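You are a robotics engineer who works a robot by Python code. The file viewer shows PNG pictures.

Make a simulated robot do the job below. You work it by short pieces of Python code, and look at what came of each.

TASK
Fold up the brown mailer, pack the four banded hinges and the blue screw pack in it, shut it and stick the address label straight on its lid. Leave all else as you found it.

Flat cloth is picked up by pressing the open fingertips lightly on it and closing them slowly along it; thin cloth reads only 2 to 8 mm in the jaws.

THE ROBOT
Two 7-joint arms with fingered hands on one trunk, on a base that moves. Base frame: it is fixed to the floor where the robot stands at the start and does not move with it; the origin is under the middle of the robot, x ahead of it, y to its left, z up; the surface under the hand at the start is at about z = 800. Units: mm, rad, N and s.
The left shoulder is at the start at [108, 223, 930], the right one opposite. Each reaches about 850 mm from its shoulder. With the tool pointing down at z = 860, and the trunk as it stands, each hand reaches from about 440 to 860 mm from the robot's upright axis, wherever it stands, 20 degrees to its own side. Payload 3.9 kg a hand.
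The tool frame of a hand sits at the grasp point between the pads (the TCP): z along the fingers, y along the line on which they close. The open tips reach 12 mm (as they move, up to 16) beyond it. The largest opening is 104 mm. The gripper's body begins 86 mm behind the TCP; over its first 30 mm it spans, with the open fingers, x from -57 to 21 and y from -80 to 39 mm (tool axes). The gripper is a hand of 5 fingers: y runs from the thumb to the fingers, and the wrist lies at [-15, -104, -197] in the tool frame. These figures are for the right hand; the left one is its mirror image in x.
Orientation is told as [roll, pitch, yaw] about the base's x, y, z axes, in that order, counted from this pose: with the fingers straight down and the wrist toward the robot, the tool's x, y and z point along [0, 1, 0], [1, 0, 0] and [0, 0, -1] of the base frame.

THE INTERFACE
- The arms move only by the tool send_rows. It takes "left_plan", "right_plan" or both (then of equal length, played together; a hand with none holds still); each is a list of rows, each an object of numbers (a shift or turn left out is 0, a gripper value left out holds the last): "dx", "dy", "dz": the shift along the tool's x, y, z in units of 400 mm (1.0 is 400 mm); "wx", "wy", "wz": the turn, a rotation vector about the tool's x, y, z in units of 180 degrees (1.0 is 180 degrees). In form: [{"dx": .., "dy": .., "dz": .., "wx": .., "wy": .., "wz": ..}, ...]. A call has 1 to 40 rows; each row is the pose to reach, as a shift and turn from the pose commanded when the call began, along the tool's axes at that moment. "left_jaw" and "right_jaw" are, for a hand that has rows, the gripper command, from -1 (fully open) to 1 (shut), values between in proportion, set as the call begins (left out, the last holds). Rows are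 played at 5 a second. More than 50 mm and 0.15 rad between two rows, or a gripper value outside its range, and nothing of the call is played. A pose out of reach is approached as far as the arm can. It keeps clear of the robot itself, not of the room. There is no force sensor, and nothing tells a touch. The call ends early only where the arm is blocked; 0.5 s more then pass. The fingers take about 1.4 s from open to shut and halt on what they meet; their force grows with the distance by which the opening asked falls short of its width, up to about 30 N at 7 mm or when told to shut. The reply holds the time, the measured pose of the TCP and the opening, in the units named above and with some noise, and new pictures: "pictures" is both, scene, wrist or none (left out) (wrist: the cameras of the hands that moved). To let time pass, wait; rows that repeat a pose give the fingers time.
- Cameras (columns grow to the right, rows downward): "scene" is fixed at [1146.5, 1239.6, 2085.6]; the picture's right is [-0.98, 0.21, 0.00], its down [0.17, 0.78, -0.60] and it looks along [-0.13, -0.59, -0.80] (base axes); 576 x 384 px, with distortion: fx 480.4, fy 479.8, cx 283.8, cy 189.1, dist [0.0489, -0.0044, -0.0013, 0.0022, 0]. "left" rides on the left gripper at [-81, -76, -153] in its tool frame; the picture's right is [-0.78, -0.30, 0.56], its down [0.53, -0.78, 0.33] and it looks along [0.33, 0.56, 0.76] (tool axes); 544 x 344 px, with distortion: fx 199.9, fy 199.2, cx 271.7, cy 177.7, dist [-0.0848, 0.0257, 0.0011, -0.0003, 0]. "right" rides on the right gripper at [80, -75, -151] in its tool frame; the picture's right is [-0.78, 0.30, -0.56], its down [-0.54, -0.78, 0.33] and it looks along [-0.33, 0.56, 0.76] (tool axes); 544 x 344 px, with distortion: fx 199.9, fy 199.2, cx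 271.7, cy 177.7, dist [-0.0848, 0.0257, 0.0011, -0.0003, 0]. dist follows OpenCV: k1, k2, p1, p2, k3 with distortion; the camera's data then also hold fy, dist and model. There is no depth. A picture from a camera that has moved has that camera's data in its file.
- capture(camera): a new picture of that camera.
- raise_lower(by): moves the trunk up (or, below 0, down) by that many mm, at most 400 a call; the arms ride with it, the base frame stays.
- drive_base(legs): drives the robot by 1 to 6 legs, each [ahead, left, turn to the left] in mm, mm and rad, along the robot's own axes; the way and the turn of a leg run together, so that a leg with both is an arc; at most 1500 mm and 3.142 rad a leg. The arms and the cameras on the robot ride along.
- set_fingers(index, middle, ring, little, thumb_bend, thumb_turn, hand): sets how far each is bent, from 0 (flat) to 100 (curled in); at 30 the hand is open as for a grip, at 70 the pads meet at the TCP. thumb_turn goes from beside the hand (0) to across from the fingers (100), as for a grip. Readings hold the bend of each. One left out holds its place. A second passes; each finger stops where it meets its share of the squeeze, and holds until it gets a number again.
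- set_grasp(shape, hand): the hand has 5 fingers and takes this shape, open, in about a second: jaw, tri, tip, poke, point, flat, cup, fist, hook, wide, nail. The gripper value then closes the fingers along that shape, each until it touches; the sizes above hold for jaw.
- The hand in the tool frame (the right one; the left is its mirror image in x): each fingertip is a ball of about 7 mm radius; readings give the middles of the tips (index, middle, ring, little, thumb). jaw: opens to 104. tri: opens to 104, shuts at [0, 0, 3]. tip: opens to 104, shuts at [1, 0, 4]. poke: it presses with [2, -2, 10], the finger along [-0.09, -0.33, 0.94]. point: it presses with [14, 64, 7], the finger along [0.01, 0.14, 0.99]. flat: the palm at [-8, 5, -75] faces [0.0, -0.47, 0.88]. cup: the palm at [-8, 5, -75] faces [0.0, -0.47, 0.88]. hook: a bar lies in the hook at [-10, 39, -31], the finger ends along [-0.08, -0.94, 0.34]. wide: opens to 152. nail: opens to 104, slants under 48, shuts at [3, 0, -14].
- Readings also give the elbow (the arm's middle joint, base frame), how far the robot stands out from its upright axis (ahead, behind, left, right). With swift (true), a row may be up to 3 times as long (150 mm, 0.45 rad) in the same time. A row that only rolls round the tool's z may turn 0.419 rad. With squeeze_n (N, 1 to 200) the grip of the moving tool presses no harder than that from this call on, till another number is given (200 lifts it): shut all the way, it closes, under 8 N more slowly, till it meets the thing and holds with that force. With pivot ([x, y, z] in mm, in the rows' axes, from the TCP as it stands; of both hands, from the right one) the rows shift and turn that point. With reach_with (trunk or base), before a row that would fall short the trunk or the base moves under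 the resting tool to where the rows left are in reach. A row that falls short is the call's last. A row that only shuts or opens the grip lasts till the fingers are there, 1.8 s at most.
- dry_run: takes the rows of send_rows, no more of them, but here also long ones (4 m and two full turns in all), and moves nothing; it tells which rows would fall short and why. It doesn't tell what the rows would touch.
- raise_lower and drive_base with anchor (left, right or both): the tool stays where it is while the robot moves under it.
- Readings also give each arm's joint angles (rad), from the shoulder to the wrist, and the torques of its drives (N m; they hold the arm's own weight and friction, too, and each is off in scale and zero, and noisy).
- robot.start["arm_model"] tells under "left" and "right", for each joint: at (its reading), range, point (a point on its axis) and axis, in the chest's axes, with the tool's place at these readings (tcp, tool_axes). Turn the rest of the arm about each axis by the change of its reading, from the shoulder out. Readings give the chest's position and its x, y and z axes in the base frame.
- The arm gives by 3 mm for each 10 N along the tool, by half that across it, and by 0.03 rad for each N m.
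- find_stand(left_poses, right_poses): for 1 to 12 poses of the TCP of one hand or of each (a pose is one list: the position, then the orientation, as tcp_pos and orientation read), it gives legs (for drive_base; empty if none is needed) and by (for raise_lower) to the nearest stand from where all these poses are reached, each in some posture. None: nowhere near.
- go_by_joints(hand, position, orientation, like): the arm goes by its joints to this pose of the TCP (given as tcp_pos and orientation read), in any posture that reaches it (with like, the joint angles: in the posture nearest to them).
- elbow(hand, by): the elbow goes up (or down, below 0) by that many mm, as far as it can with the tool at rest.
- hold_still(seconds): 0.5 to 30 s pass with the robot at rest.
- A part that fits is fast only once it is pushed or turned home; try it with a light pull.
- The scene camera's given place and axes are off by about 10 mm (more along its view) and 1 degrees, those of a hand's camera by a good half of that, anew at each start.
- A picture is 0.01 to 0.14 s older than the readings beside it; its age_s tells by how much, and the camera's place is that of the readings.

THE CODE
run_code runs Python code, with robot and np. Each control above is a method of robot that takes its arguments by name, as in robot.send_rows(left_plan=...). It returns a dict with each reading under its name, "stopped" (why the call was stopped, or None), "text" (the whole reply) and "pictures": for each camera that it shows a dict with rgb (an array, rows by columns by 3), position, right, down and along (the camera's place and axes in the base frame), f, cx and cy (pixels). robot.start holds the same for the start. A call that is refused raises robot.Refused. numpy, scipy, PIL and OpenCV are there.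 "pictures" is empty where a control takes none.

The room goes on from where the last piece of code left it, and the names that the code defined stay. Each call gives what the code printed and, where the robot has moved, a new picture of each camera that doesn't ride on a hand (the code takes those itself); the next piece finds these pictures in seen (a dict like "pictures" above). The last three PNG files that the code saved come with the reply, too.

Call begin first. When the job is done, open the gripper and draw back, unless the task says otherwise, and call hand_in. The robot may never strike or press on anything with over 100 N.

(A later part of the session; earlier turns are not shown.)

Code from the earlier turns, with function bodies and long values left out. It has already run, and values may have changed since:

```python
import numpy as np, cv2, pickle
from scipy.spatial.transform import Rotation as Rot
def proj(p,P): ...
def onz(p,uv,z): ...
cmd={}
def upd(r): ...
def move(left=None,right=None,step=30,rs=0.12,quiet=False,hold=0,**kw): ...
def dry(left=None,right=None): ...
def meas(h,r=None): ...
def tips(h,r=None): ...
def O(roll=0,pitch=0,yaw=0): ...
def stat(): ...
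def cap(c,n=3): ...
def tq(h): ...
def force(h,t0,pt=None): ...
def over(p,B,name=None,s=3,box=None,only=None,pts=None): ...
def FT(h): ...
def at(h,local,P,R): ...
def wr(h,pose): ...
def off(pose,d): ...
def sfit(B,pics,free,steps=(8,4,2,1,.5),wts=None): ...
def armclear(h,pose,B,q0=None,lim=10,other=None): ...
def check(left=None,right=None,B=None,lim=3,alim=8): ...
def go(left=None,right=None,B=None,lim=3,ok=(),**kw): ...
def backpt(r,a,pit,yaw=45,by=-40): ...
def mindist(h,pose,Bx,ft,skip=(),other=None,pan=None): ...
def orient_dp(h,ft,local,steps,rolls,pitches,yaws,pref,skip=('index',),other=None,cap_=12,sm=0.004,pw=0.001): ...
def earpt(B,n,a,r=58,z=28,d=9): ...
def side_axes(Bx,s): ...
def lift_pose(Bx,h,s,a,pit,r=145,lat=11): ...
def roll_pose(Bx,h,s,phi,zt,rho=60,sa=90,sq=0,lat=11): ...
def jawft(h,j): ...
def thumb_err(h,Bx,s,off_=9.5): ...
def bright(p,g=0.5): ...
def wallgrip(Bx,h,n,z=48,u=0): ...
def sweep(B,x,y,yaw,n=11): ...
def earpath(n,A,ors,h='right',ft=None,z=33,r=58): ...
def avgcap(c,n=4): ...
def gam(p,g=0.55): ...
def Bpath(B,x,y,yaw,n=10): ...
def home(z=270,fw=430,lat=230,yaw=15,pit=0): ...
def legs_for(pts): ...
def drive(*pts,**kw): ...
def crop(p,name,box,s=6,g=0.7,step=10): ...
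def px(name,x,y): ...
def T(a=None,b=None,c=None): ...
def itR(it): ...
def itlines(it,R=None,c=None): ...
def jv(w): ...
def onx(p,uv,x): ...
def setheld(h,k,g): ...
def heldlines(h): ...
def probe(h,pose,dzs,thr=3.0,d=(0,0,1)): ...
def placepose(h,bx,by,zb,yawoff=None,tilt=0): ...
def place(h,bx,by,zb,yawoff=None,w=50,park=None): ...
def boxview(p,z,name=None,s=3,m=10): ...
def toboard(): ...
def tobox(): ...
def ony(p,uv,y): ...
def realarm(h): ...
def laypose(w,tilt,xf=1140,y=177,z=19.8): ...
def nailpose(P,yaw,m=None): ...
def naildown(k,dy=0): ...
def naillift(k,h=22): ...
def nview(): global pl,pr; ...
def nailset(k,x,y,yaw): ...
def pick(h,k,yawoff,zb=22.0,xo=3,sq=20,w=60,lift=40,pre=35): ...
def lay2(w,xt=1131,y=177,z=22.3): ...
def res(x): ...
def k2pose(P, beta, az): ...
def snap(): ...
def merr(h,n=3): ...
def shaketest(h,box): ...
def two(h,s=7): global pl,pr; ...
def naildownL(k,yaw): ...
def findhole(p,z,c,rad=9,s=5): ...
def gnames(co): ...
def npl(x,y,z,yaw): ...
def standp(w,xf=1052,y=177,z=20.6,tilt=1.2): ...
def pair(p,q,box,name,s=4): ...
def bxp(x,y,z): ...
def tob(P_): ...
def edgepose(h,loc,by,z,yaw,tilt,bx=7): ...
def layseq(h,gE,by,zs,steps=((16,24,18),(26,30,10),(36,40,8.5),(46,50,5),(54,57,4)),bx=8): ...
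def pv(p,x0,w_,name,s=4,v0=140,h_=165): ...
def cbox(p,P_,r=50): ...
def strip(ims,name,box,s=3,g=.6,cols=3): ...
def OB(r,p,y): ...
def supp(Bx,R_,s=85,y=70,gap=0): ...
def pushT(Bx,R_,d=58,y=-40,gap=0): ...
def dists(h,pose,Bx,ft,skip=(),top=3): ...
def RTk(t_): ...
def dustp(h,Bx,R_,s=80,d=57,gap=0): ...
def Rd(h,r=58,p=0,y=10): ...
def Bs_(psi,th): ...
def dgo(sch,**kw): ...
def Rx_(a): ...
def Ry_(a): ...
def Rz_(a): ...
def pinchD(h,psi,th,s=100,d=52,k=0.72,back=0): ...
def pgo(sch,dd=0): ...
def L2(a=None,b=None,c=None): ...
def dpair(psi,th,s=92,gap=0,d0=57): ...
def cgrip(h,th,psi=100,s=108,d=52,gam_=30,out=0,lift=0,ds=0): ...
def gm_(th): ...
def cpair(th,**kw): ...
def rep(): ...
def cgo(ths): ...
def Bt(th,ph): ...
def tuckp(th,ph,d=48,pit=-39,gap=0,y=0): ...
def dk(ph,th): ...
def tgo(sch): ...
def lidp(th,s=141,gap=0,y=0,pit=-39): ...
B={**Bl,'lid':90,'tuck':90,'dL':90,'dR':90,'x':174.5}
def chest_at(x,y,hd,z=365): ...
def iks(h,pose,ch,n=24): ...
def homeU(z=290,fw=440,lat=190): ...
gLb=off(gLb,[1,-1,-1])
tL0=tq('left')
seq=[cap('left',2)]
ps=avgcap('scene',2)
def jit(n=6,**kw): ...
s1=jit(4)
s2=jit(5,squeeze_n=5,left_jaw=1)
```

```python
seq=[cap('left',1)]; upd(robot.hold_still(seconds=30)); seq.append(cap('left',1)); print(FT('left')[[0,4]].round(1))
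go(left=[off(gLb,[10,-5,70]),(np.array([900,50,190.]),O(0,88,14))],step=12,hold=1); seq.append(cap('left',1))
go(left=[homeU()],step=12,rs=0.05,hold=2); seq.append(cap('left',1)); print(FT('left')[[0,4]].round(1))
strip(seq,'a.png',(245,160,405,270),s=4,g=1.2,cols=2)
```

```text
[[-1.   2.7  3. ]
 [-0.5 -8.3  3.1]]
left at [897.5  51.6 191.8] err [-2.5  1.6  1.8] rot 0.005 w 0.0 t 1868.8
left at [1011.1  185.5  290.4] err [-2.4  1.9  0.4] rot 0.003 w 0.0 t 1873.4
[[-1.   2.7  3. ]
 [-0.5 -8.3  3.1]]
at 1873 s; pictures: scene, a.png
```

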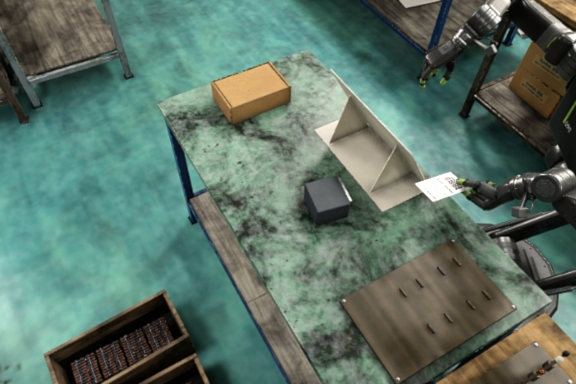

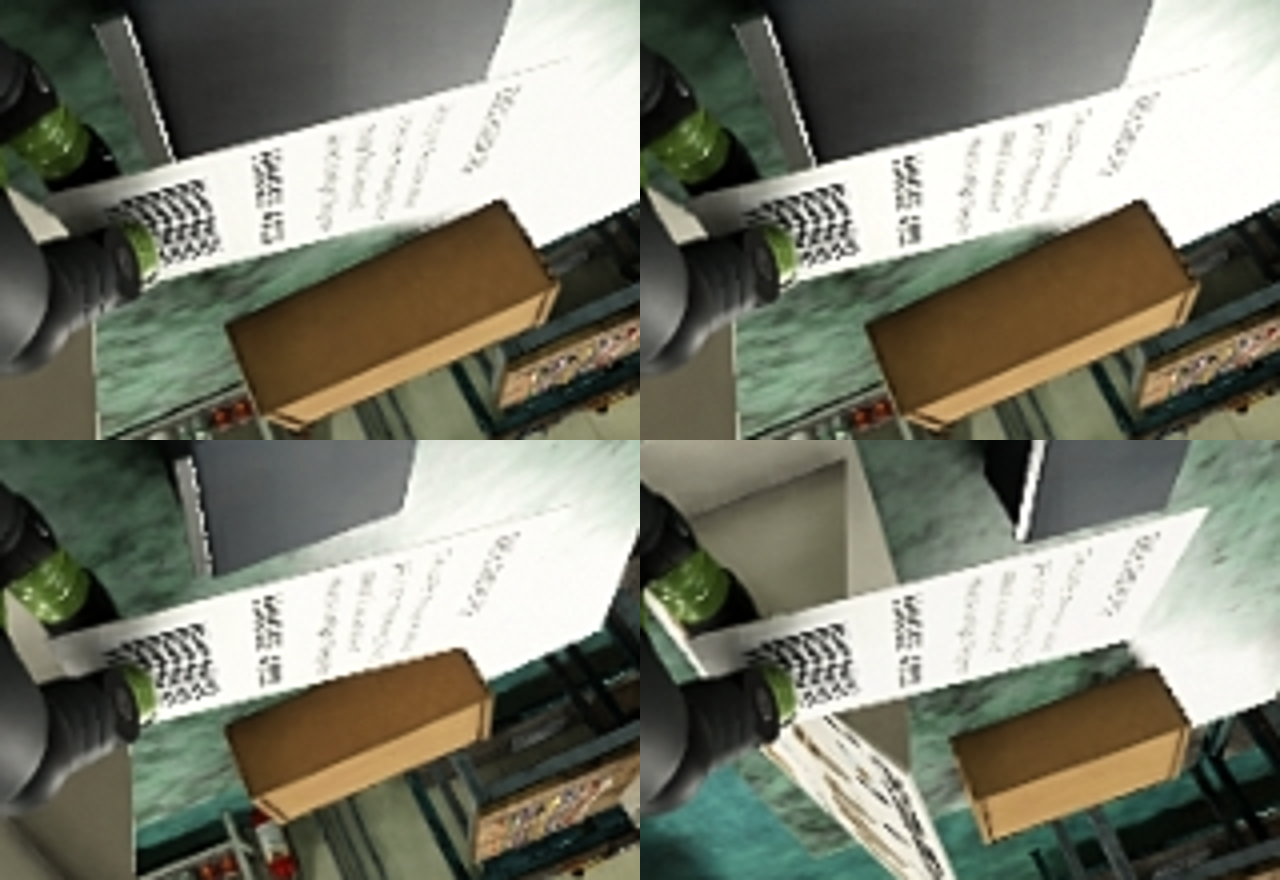

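```python
drive((1070,810),(-90,)); seq=[seq[-1],cap('left',1)]
drive((400,810),(-440,810)); seq.append(cap('left',1))
drive((-440,470),(0,),(-440,-20)); drive((-350,-15),(0,)); seq.append(cap('left',1)); stat()
strip(seq,'a.png',(245,160,405,270),s=4,g=1.0,cols=2)
pl=avgcap('left',2); pr=avgcap('right',2); over(gam(pr,.7),B,'b.png',2); over(gam(pl,.7),B,'c.png',2)
```

```text
drive None [1071.175  804.722   -1.576] t 1876.3 []
drive None [-447.652  816.596   -1.578] t 1884.7 []
drive None [-430.443   -7.915    0.019] t 1893.6 []
drive None [-350.327  -17.939   -0.002] t 1895.2 []
left [ 93.4 172.2 290.6] [  0.2  80.  139.9] tip 0.0 [71.0, 100.0, 100.0, 100.0, 70.0, 100.0] q [2.016, 1.323, -1.738, 2.334, -1.613, 0.948, 0.384] elbow [-230.  522.  396.]
right [  85.  -248.3  269. ] [ 0.1 -0.2 14.7] tip 52.0 [50.0, 93.0, 95.0, 96.0, 50.0, 100.0] q [1.773, 1.159, -1.367, 2.162, 1.37, -1.347, 0.775] elbow [-182. -533.  387.]
robot [-350.327  -17.939   -0.002] chest [-362.  -16.  362.] tilt 0.051 [-277.0, 114.0] t 1895.2
at 1895 s; pictures: scene, a.png, b.png, c.png
```

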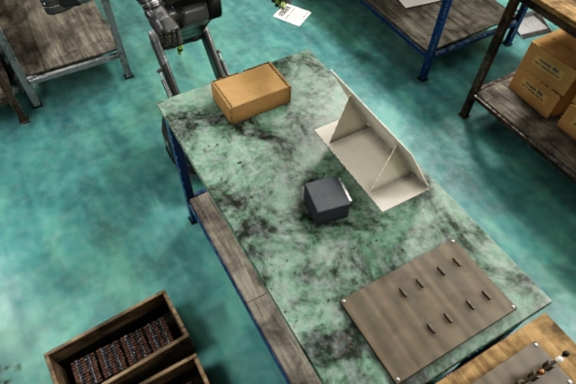

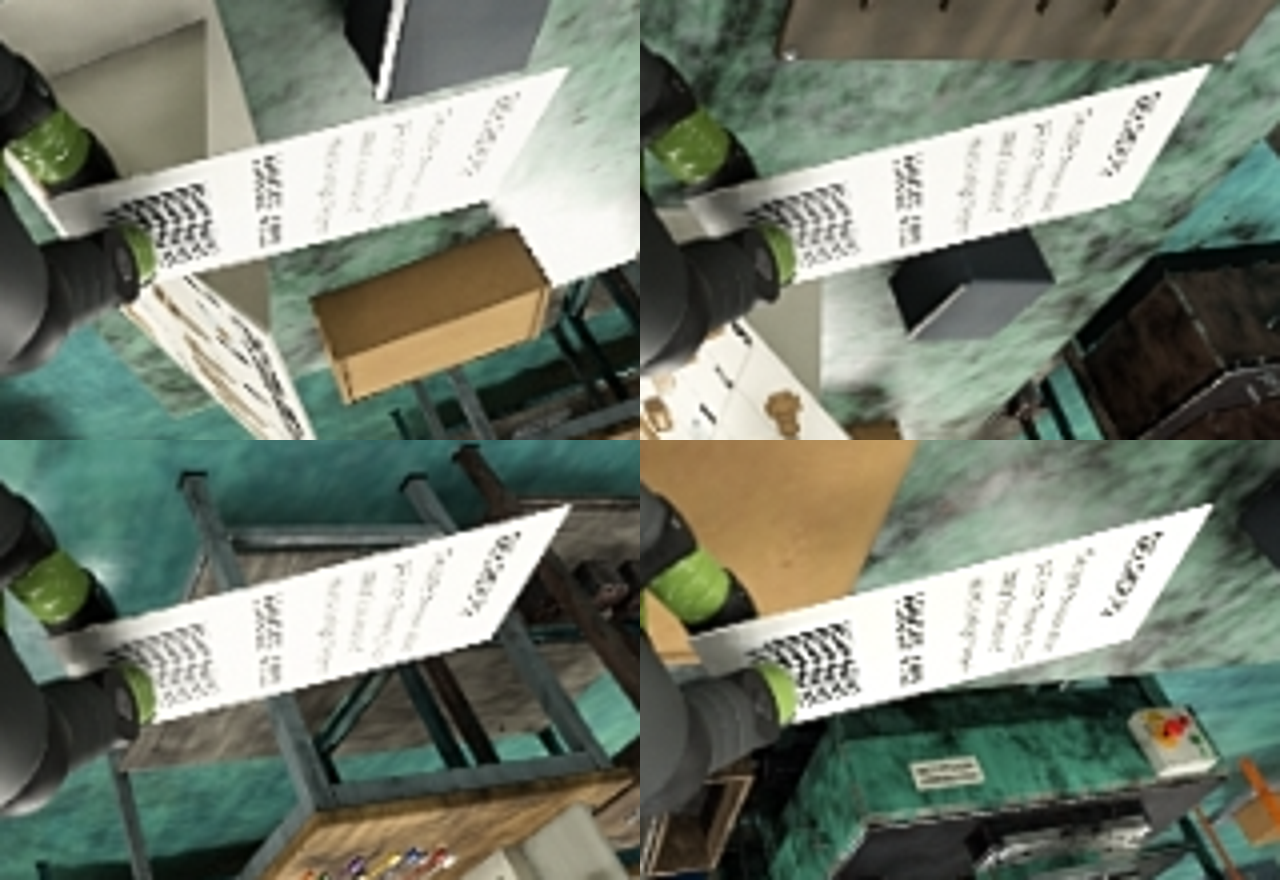

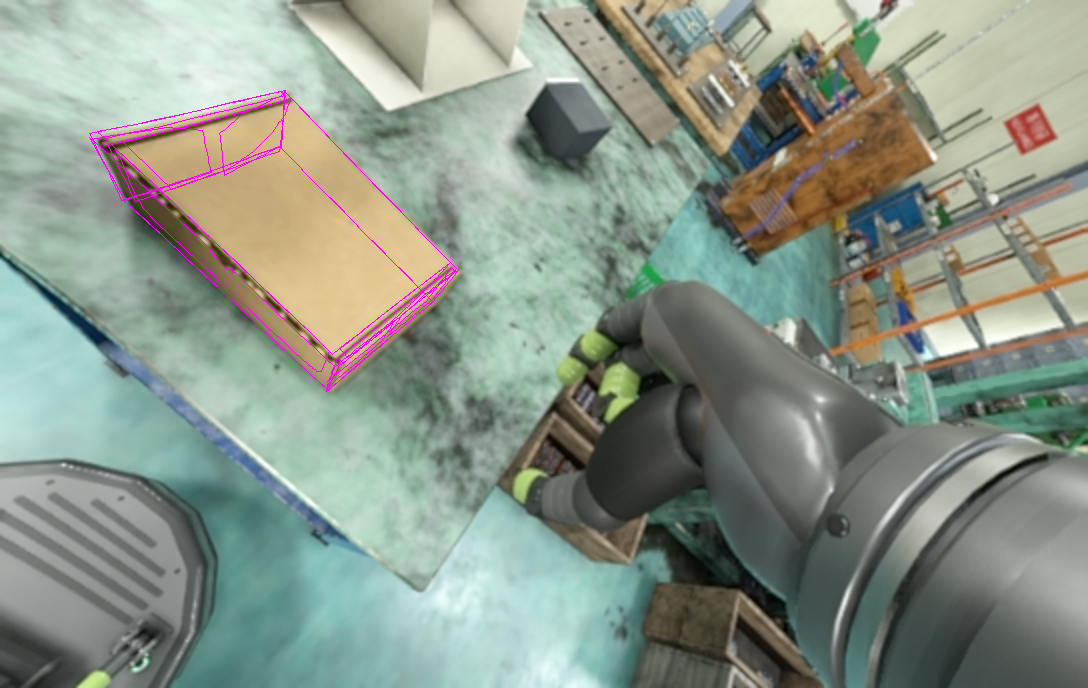

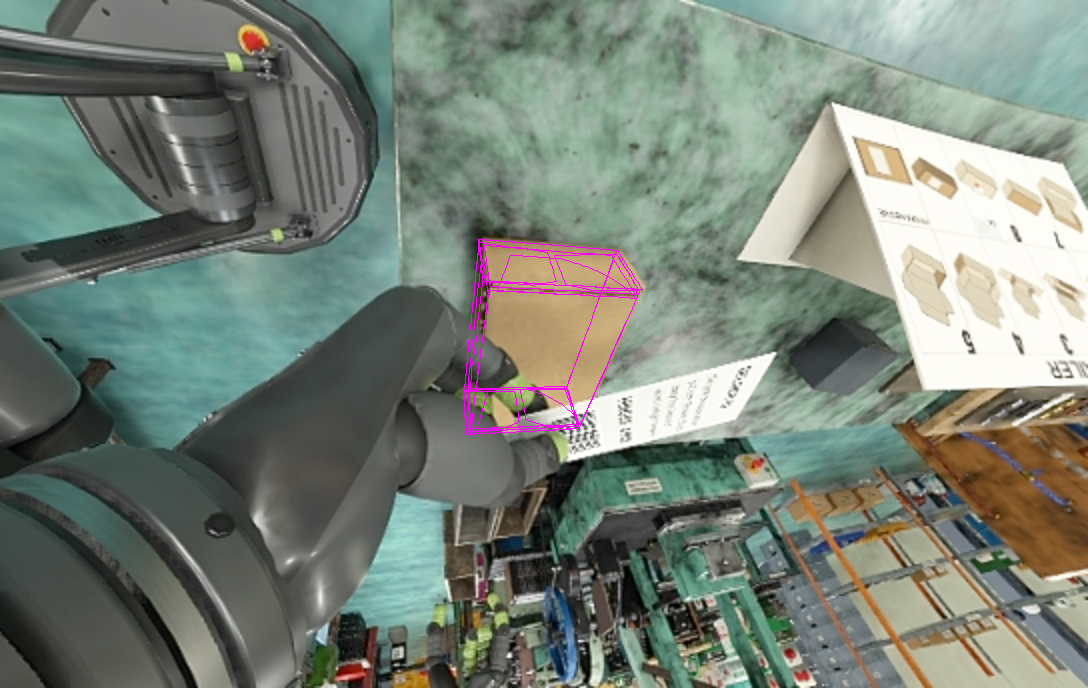

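```python
g=(bxp(-40,0,190),Ry_(15)@O(0,90,114))
gr=(bxp(20,-200,230),OB(10,-10,20))
print(dry(left=[g],right=[gr]),check(left=[g],right=[gr],B=B))
go(left=[g],right=[gr],B=B,step=12,rs=0.05,hold=3)
pl=avgcap('left',3); pr=avgcap('right',3); ps=avgcap('scene',3)
cL=cmd['left'][0]+[50,-15,-8]
crop(pl,'a.png',(245,140,405,270),6,g=.9); crop(pr,'b.png',cbox(pr,cL,75),6,g=.9); crop(ps,'c.png',cbox(ps,cL,40),11,g=.9)
```

```text
every row is in reach
left fingertips at the last pose, as now bent (base frame): [[966.0, -188.0, 986.0], [926.0, -234.0, 1000.0], [932.0, -249.0, 1008.0], [935.0, -261.0, 1011.0], [966.0, -186.0, 998.0]]
right fingertips at the last pose, as now bent (base frame): [[1115.0, -46.0, 1033.0], [1156.0, -70.0, 1074.0], [1173.0, -63.0, 1078.0], [1184.0, -57.0, 1083.0], [1156.0, -98.0, 1022.0]] {}
left at [131.6  -9.6 190.3] err [-2.9  0.1  0.3] rot 0.001 w 0.0 t 1900.1
right at [ 193.1 -209.7  230.2] err [-2.  -0.2  0.2] rot 0.001 w 52.0 t 1900.1
at 1900 s; pictures: scene, a.png, b.png, c.png
```

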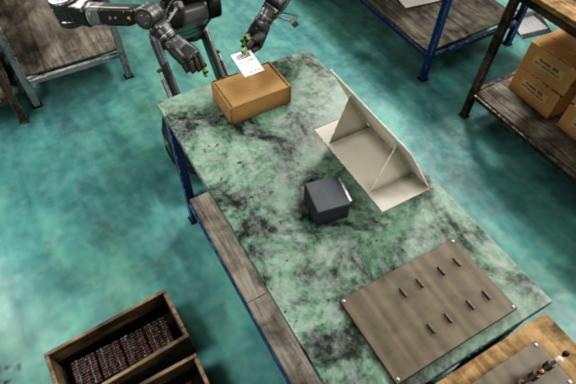

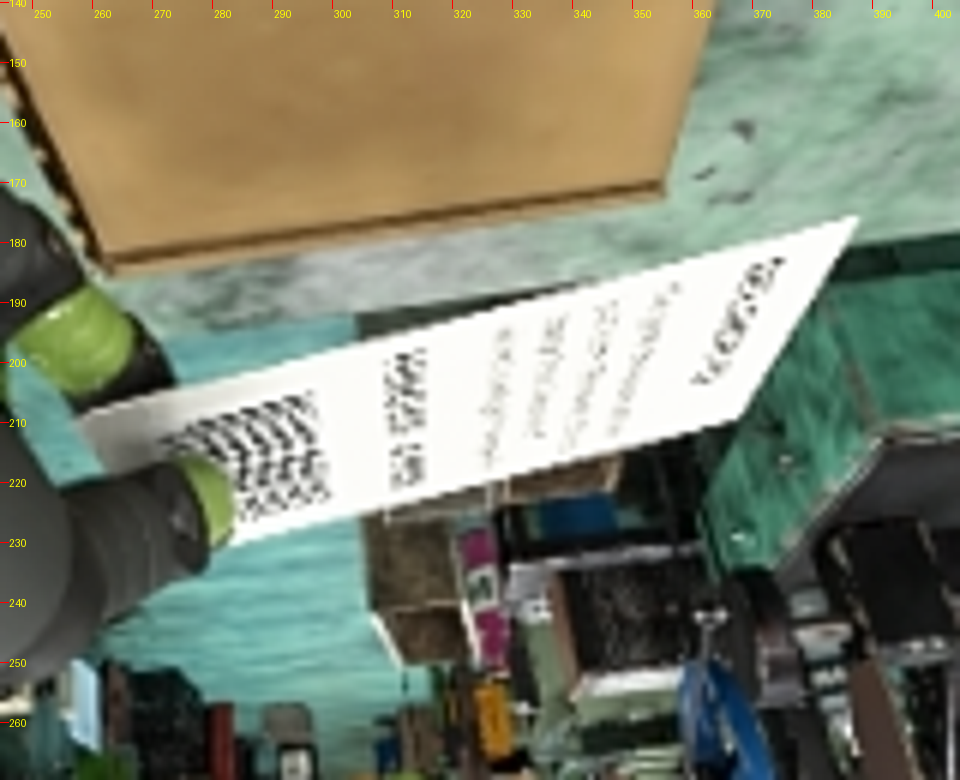

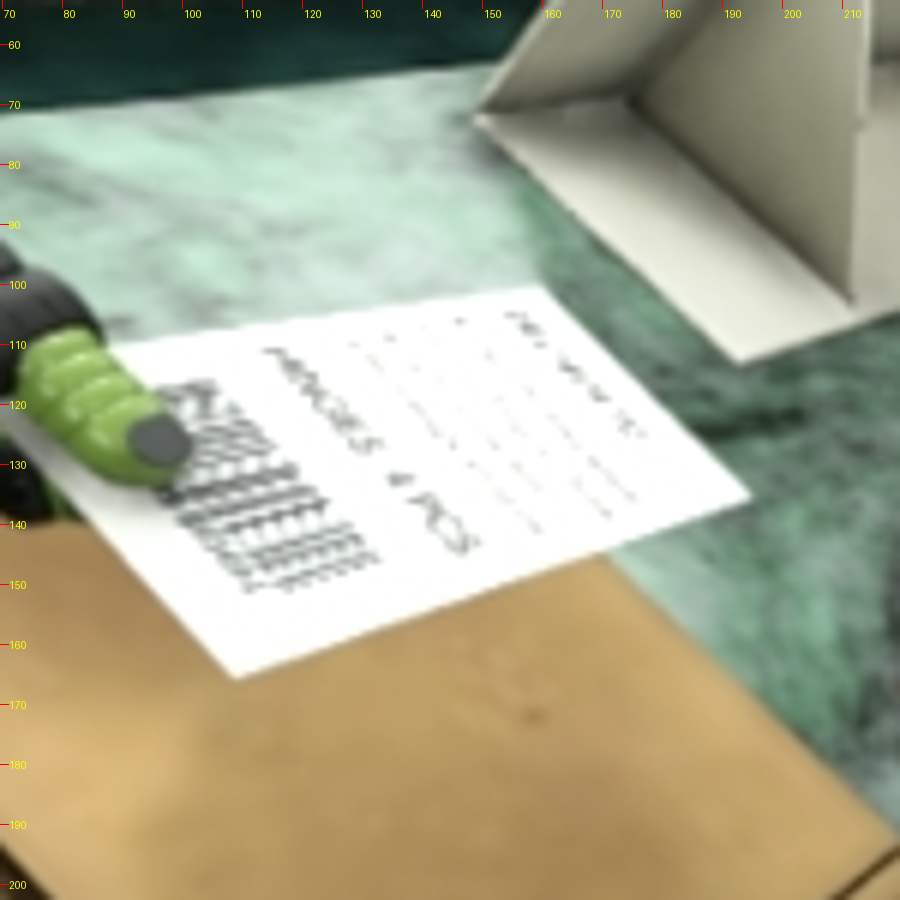

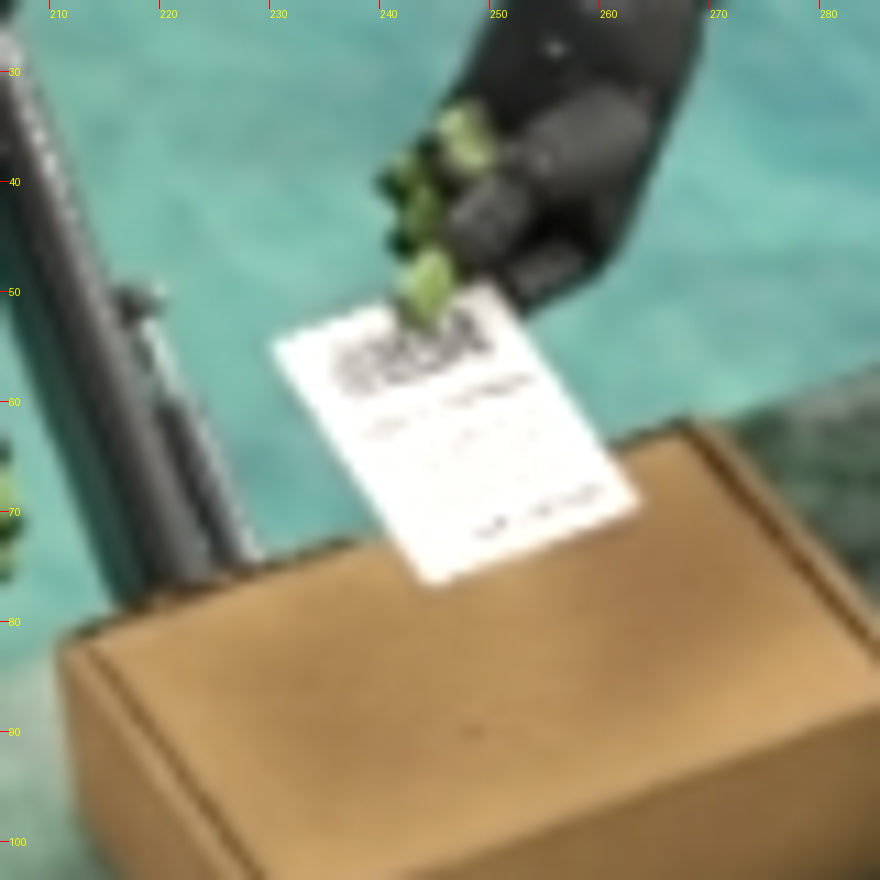

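```python
from scipy.optimize import least_squares
LCn={'FL':(-58.5,39,0),'FR':(-58.5,-39,0),'BL':(58.5,39,0),'BR':(58.5,-39,0)}
def fitlab(obs_,x0_):
    def rs_(x_):
        R_=Rot.from_euler('xyz',x_[3:],degrees=True).as_matrix()
        return np.concatenate([w_*(np.ravel(proj(p_,x_[:3]+R_@LCn[k_]))-uv_) for p_,k_,uv_,w_ in obs_])
    s_=least_squares(rs_,x0_); print(s_.x.round(1),np.round(s_.fun,1)); return s_.x[:3],Rot.from_euler('xyz',s_.x[3:],degrees=True).as_matrix()
obs_=[(pl,'FL',px('a.png',72,415),1),(pl,'BL',px('a.png',860,214),1),(pl,'BR',px('a.png',738,421),1),(pr,'FR',px('b.png',235,682),.7),(pr,'BL',px('b.png',540,285),.7),(pr,'BR',px('b.png',754,497),.7),
 (ps,'FL',px('c.png',492,281),.4),(ps,'FR',px('c.png',268,343),.4),(ps,'BL',px('c.png',648,505),.4),(ps,'BR',px('c.png',430,590),.4)]
cLab,RLb=fitlab(obs_,np.r_[cL,0,10,0])
pt,Rt=meas('left'); labc,labR=Rt.T@(cLab-pt),Rt.T@RLb; print(labc.round(1),labR.round(3)); print('pinch in label frame',(RLb.T@(tips('left')[[0,4]].mean(0)-cLab)).round(1))
Bn=sfit(B,[pl,pr],['x','y','yaw']); Bs2=sfit(B,[ps],['x','y','yaw'])
over(gam(pl,.7),Bn,'a.png',4,box=(200,20,420,220),only=['lid','tL','tR','F','sL','sR']); over(gam(pr,.7),Bn,'b.png',4,box=(40,90,290,290),only=['lid','tL','tR','F','sL','sR'])
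```

```text
[179.9 -20.1 182.8   0.8   7.7  -0.6] [-1.5  0.1  0.9 -0.1  0.1 -0.1  0.2 -0.2  0.6  0.8  0.6  0.4 -0.3 -0.2  0.1  0.1 -0.   0.4 -0.   0.1]
[-40.1  -5.2  29.4] [[-0.901 -0.416  0.122]
 [-0.126 -0.017 -0.992]
 [ 0.414 -0.909 -0.037]]
pinch in label frame [-46.7   7.6   3.4]
{'x': 175.0, 'y': -8.05, 'yaw': -0.33}
{'x': 178.5, 'y': -11.05, 'yaw': 0.17}
at 1900 s; pictures: a.png, b.png
```

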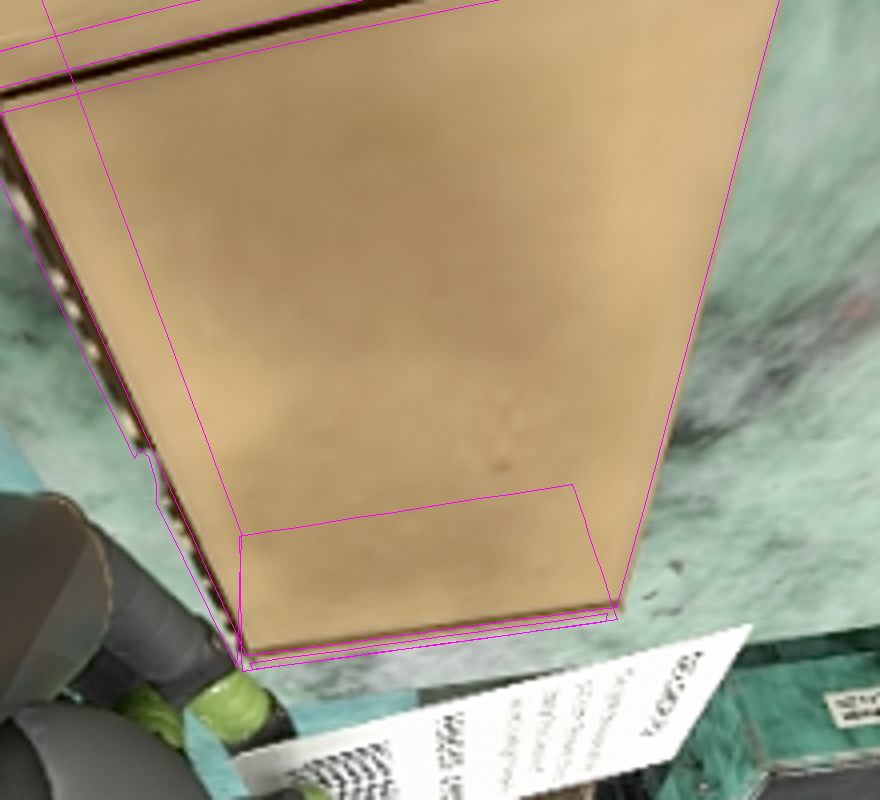

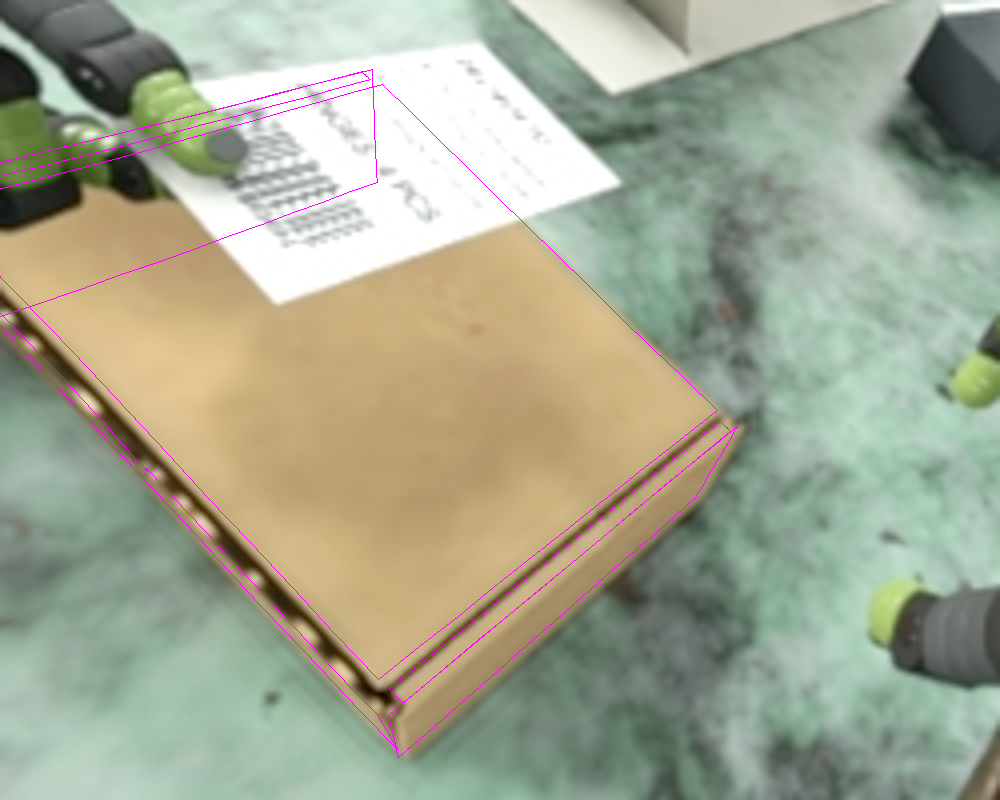

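```python
B={**B,'x':176.3,'y':-9.2,'yaw':0.0,'B':90,'lid':90}; RB=Rz_(B['yaw']); ZL=80.8
def labpose(inc,dz=0,dx=0,dy=0,yaw=0,roll=0):
    R_=RB@Rz_(yaw)@Ry_(inc)@Rx_(roll); c_=bxp(58.5+dx,-19.5+dy,ZL+dz)-R_@[58.5,0,0]
    Rh_=R_@labR.T; return (c_-Rh_@labc,Rh_)
fL=FT('left')
for inc in (17,19,21,23,25): print(inc,dists('left',labpose(inc),B,fL,top=3),tob(wr('left',labpose(inc))).round())
move(right=(None,None),right_jaw=jv(34),hold=3,quiet=True); fR=FT('right'); print(fR[[0,4]])
def pinp(x,z,y=-19.5,yaw=90):
    d_=fR[0]-fR[4]; R_=OB(0,0,yaw)@Rx_(-np.degrees(np.arctan2(d_[2],d_[1])))
    return at('right',(fR[0]+fR[4])/2,bxp(x,y,z),R_)
g=pinp(52,91); print([tob(g[0]+g[1]@f_).round(1) for f_ in fR[[0,4]]])
print(dry(left=[labpose(22,10),labpose(22,10)],right=[off(g,[0,-40,70]),g]),check(left=[labpose(22,10),labpose(22,10)],right=[off(g,[0,-40,70]),g],B=B))
```

```text
17 [(2.4, 'lid:index'), (3.4, 'tuck:index'), (5.9, 'F:middle')] [-90. 165. 244.]
19 [(6.8, 'lid:index'), (7.9, 'tuck:index'), (10.8, 'F:middle')] [-84. 165. 249.]
21 [(11.2, 'lid:index'), (12.5, 'tuck:index'), (15.8, 'F:middle')] [-78. 165. 254.]
23 [(15.6, 'lid:index'), (17.0, 'tuck:index'), (20.7, 'F:middle')] [-72. 165. 259.]
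25 [(20.0, 'lid:index'), (21.6, 'tuck:index'), (25.6, 'F:index')] [-65. 165. 263.]
[[  0.1  24.1   3.9]
 [ -0.1 -24.1   2.9]]
[array([51.9,  4.6, 91. ]), array([ 52.1, -43.6,  91. ])]
every row is in reach
left fingertips at the last pose, as now bent (base frame): [[974.0, -185.0, 928.0], [934.0, -227.0, 949.0], [940.0, -240.0, 960.0], [942.0, -251.0, 966.0], [974.0, -181.0, 938.0]]
right fingertips at the last pose, as now bent (base frame): [[930.0, -101.0, 892.0], [956.0, -83.0, 942.0], [954.0, -67.0, 950.0], [952.0, -56.0, 957.0], [976.0, -86.0, 892.0]] {('r', 1, 'lid:thumb'): 2, ('r', 1, 'lid:index'): 2}
at 1902 s; pictures: scene
```

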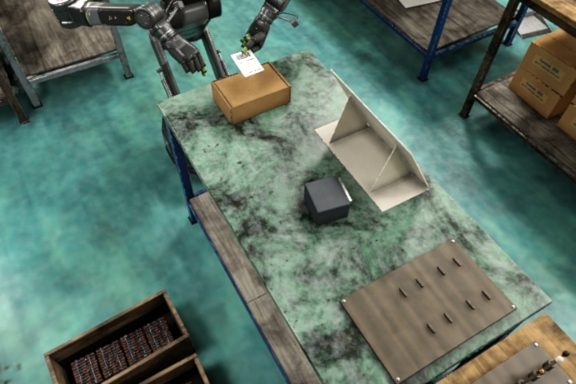

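```python
gv=off(pinp(70,150,y=-90,yaw=75),[0,0,0])
print(dry(left=[labpose(21,40),labpose(21,8)],right=[gv,gv]),check(left=[labpose(21,40),labpose(21,8)],right=[gv,gv],B=B))
go(left=[labpose(21,40),labpose(21,8)],right=[(bxp(50,-150,200),OB(0,0,50)),gv],step=8,rs=0.05,hold=3); eLb=merr('left'); print(eLb)
pl=avgcap('left',3); pr=avgcap('right',3); ps=avgcap('scene',3)
cL=bxp(0,-19.5,105)
crop(pl,'a.png',(225,100,425,280),5,g=.9); crop(pr,'b.png',cbox(pr,cL,110),4,g=.9); crop(ps,'c.png',cbox(ps,cL,45),10,g=.9)
```

```text
every row is in reach
left fingertips at the last pose, as now bent (base frame): [[974.0, -185.0, 924.0], [934.0, -228.0, 944.0], [940.0, -242.0, 956.0], [942.0, -252.0, 961.0], [974.0, -182.0, 935.0]]
right fingertips at the last pose, as now bent (base frame): [[992.0, -56.0, 951.0], [1020.0, -46.0, 1001.0], [1023.0, -30.0, 1009.0], [1024.0, -19.0, 1016.0], [1040.0, -54.0, 951.0]] {}
left at [130.7 -18.7 127.9] err [-4.  -0.  -0.2] rot 0.001 w 0.0 t 1907.6
right at [ 246.5 -100.2  154. ] err [ 0.2 -0.9  0.6] rot 0.004 w 30.0 t 1907.6
[-3.23556292 -0.21526859 -0.11981023]
at 1909 s; pictures: scene, a.png, b.png, c.png
```

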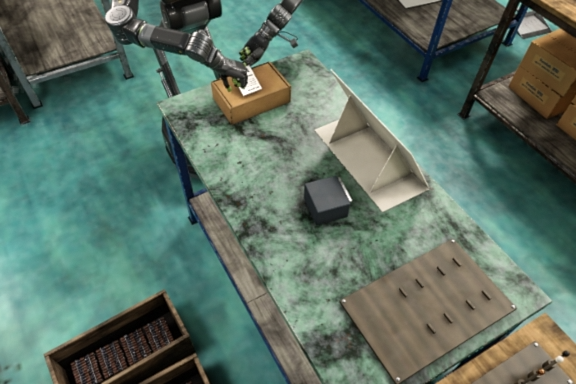

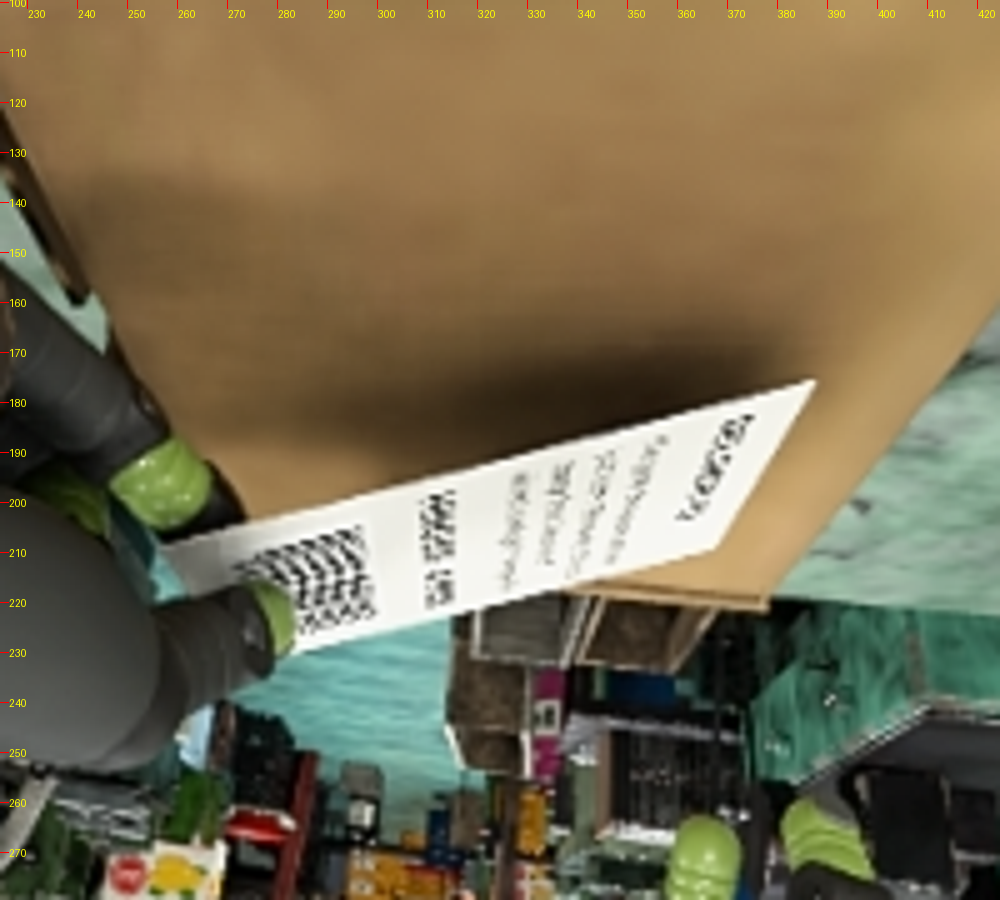

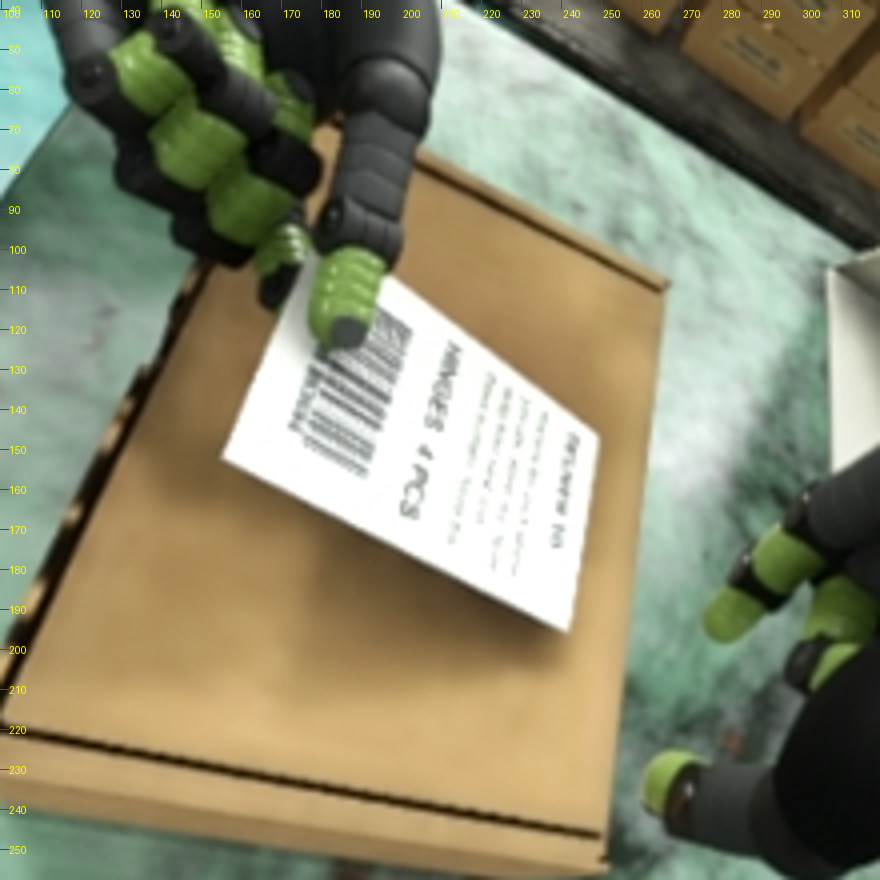

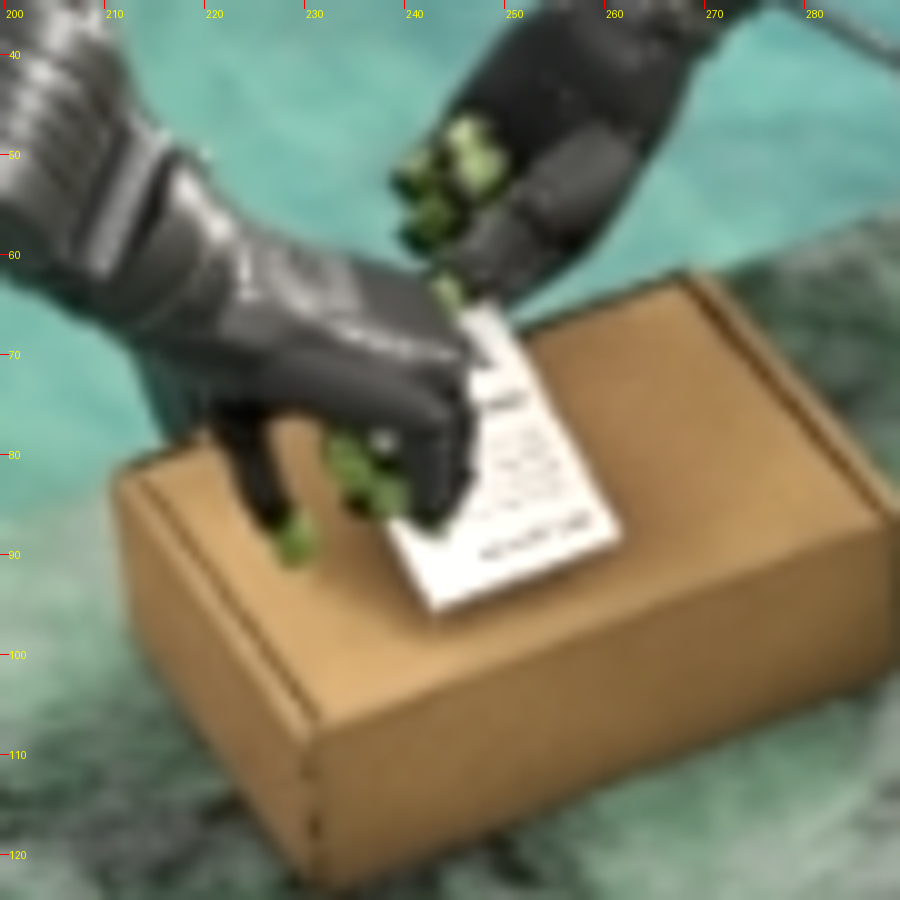

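```python
obs_=[(pl,'FL',px('a.png',158,546),1),(pl,'BL',px('a.png',818,379),1),(pl,'BR',px('a.png',716,549),1),(pr,'FR',px('b.png',220,457),.8),(pr,'BL',px('b.png',600,436),.8),(pr,'BR',px('b.png',569,634),.8),
 (ps,'BL',px('c.png',626,537),.4),(ps,'BR',px('c.png',432,617),.4)]
c2_,R2_=fitlab(obs_,np.r_[cL,0,21,0]); print({k_:tob(c2_+R2_@v_).round(1).tolist() for k_,v_ in LCn.items()})
for n_,p_,nm_,pts_ in (('R back',pr,'b.png',((669,292),(640,545),(608,838))),('R gap',pr,'b.png',((20,732),(300,783),(600,836))),('L gap',pr,'b.png',((425,168),(660,291))),('scene back',ps,'c.png',((322,729),(880,518))),('left back',pl,'a.png',((998,305),(770,597)))):
    print(n_,[tob(onz(p_,px(nm_,*q_),81)[0]).round(1).tolist() for q_ in pts_])
for p_,nm_,pts_ in ((pr,'b.png',((600,436),(569,634))),(ps,'c.png',((626,537),(432,617))),(pl,'a.png',((818,379),(716,549)))): print([tob(onz(p_,px(nm_,*q_),89)[0]).round(1).tolist() for q_ in pts_])
```

```text
[177.6 -31.2 110.2   0.1  21.    0.5] [-0.1  0.3  0.5 -0.3  0.6  0.2 -0.8 -0.1 -0.6  0.3 -0.1  0.  -0.2  0.3 -0.  -0.1]
{'FL': [-53.6, 16.6, 131.3], 'FR': [-53.0, -61.4, 131.2], 'BL': [55.6, 17.5, 89.3], 'BR': [56.2, -60.5, 89.2]}
R back [[82.5, 116.1, 81.0], [82.6, -14.6, 81.0], [83.0, -119.9, 81.0]]
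R gap [[-73.3, -120.4, 81.0], [-9.9, -119.8, 81.0], [80.1, -119.7, 81.0]]
L gap [[-30.6, 113.2, 81.0], [77.9, 113.8, 81.0]]
scene back [[82.7, -118.3, 81.0], [80.7, 113.8, 81.0]]
left back [[80.0, 29.4, 81.0], [81.1, -109.5, 81.0]]
[[56.8, 18.8, 89.0], [56.5, -60.3, 89.0]]
[[52.7, 21.4, 89.0], [57.1, -60.9, 89.0]]
[[55.5, 16.6, 89.0], [55.6, -60.5, 89.0]]
at 1909 s; pictures: none, as the robot has not moved
```

```python
go(left=[labpose(21,4,dx=2.5,dy=-0.7),labpose(21,0,dx=2.5,dy=-0.7),labpose(21,-1.5,dx=2.5,dy=-0.7)],step=2,hold=3)
pl=avgcap('left',3); pr=avgcap('right',3); ps=avgcap('scene',2)
crop(pl,'a.png',(225,100,425,280),5,g=.9); crop(pr,'b.png',cbox(pr,cL,110),4,g=.9); crop(ps,'c.png',cbox(ps,cL,45),10,g=.9)
```

```text
left at [133.4 -20.1 118.7] err [-3.8 -0.7  0.1] rot 0.001 w 0.0 t 1910.9
at 1911 s; pictures: scene, a.png, b.png, c.png
```

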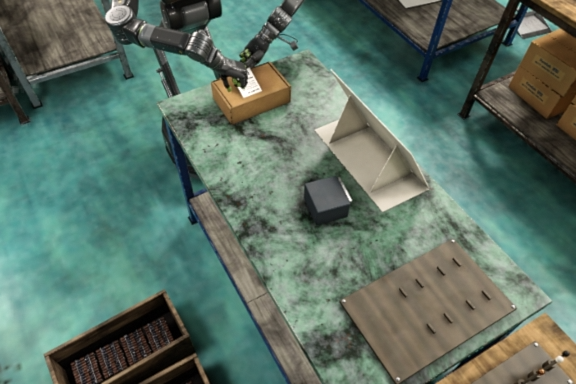

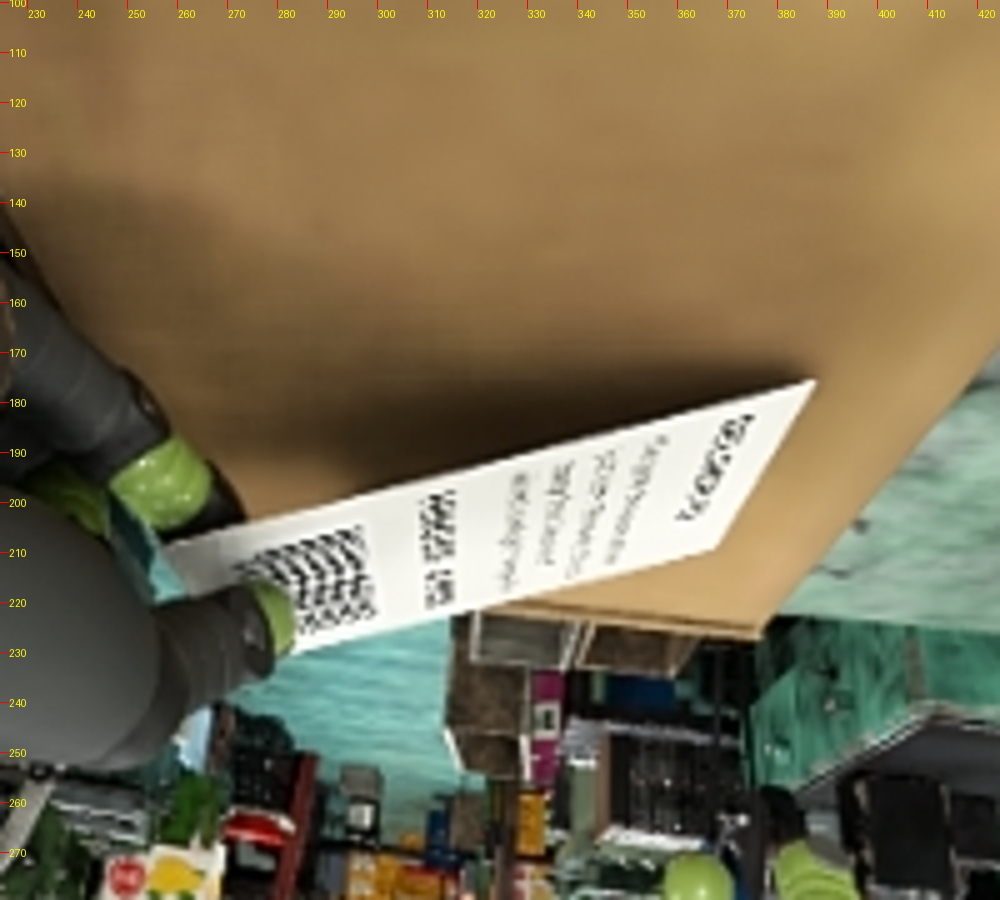

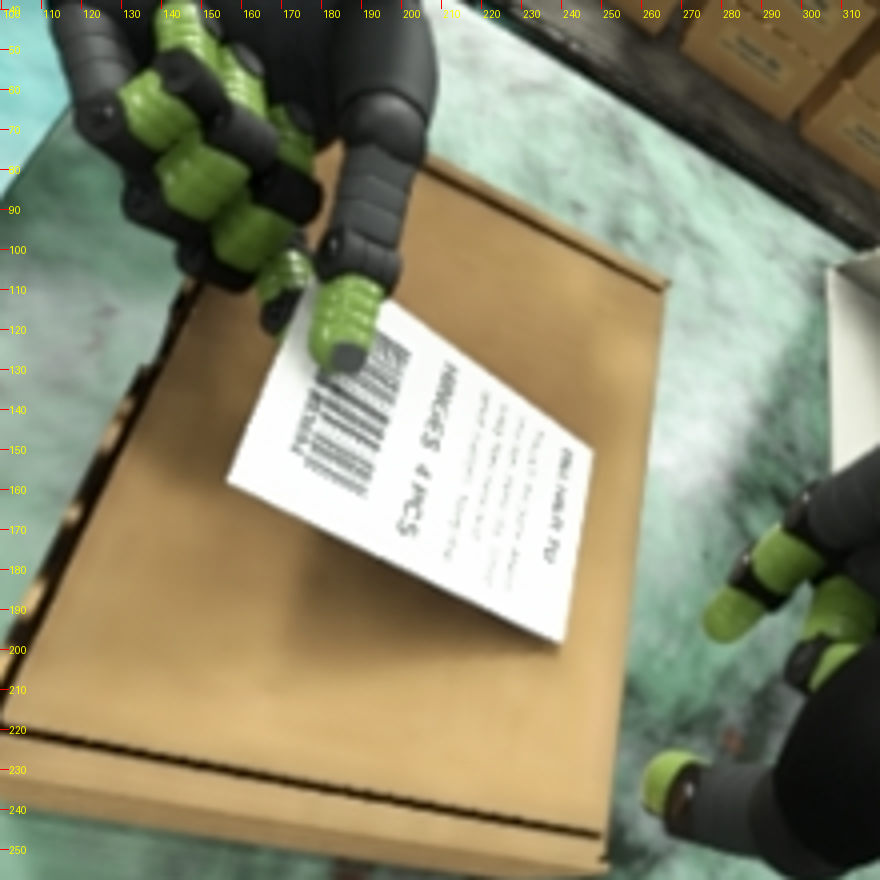

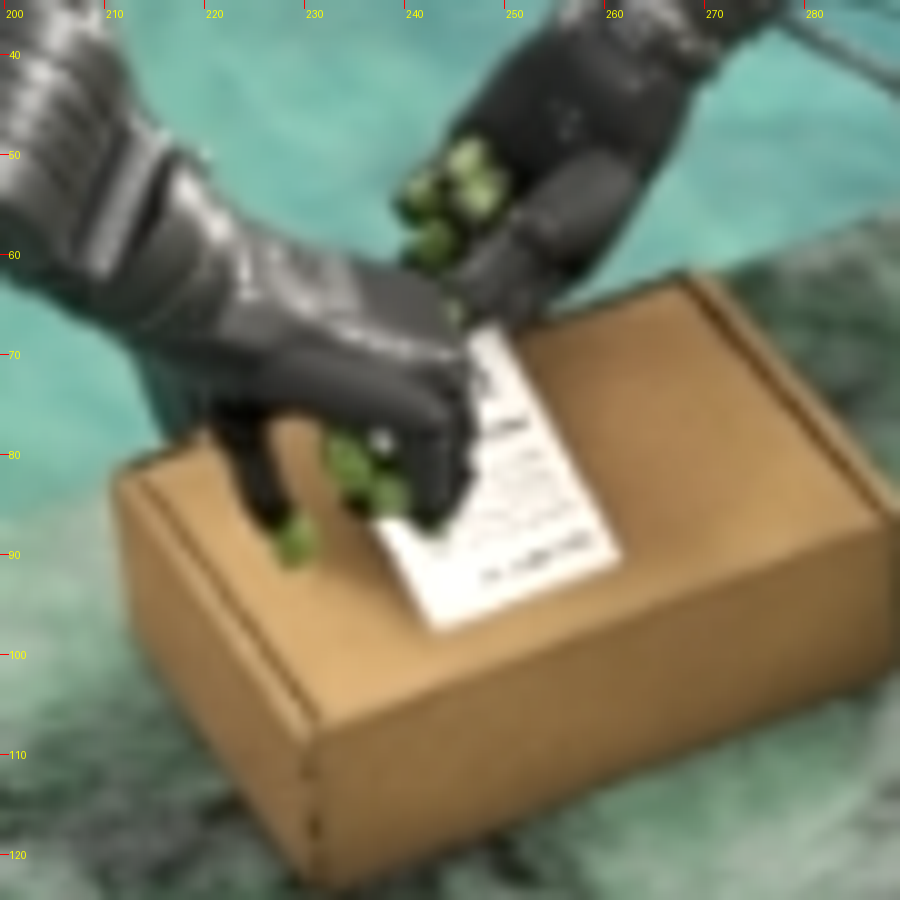

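```python
gLh=labpose(21,-3.2,dx=2.5,dy=-0.7); go(left=[gLh],step=2,hold=2); seq=[pl,cap('left',2)]
gp=pinp(51.5,90.5,y=-22)
go(right=[off(gp,[0,-10,40]),off(gp,[0,0,14])],step=10,rs=0.06,hold=2); e=merr('right'); gp=off(gp,-0.8*e*[1,1,0]); print(e)
dz=probe('right',gp,[7,4,2,0.5,-1,-2.5,-4],thr=2.2)
print([tob(q_).round(1).tolist() for q_ in tips('right')[[0,4]]])
pl=avgcap('left',2); pr=avgcap('right',2); seq.append(pl)
strip(seq,'a.png',(245,150,415,260),s=4,g=.9,cols=2); crop(pr,'b.png',(120,80,340,300),4,g=.9)
```

```text
left at [133.8 -19.  118.3] err [-3.4  0.5  1.4] rot 0.001 w 0.0 t 1911.6
right at [226.1 -29.6 109.6] err [-1.7  1.7  1.7] rot 0.005 w 30.0 t 1914.1
[-1.71575049  1.59998476  1.73406483]
4 [227.8 -32.3 100. ] [-0.8  0.5 -0.8] [[227.8, -8.2, 96.5], [236.2, -37.3, 147.3], [227.9, -56.4, 96.7]]
2 [227.8 -33.2  95.8] [0.3 0.5 1.3] [[227.8, -9.0, 92.3], [236.2, -38.1, 143.1], [227.8, -57.2, 92.5]]
0.5 [227.7 -32.7  95.5] [1.  1.9 1.6] [[227.7, -8.6, 92.0], [236.0, -37.6, 142.8], [227.8, -57.9, 91.7]]
-1 [227.9 -31.5  97.1] [0.6 0.3 4.8] [[227.8, -7.4, 93.6], [236.3, -36.4, 144.4], [228.0, -56.7, 93.3]]
[[51.5, 1.8, 93.6], [51.7, -47.5, 93.3]]
at 1918 s; pictures: scene, a.png, b.png
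```

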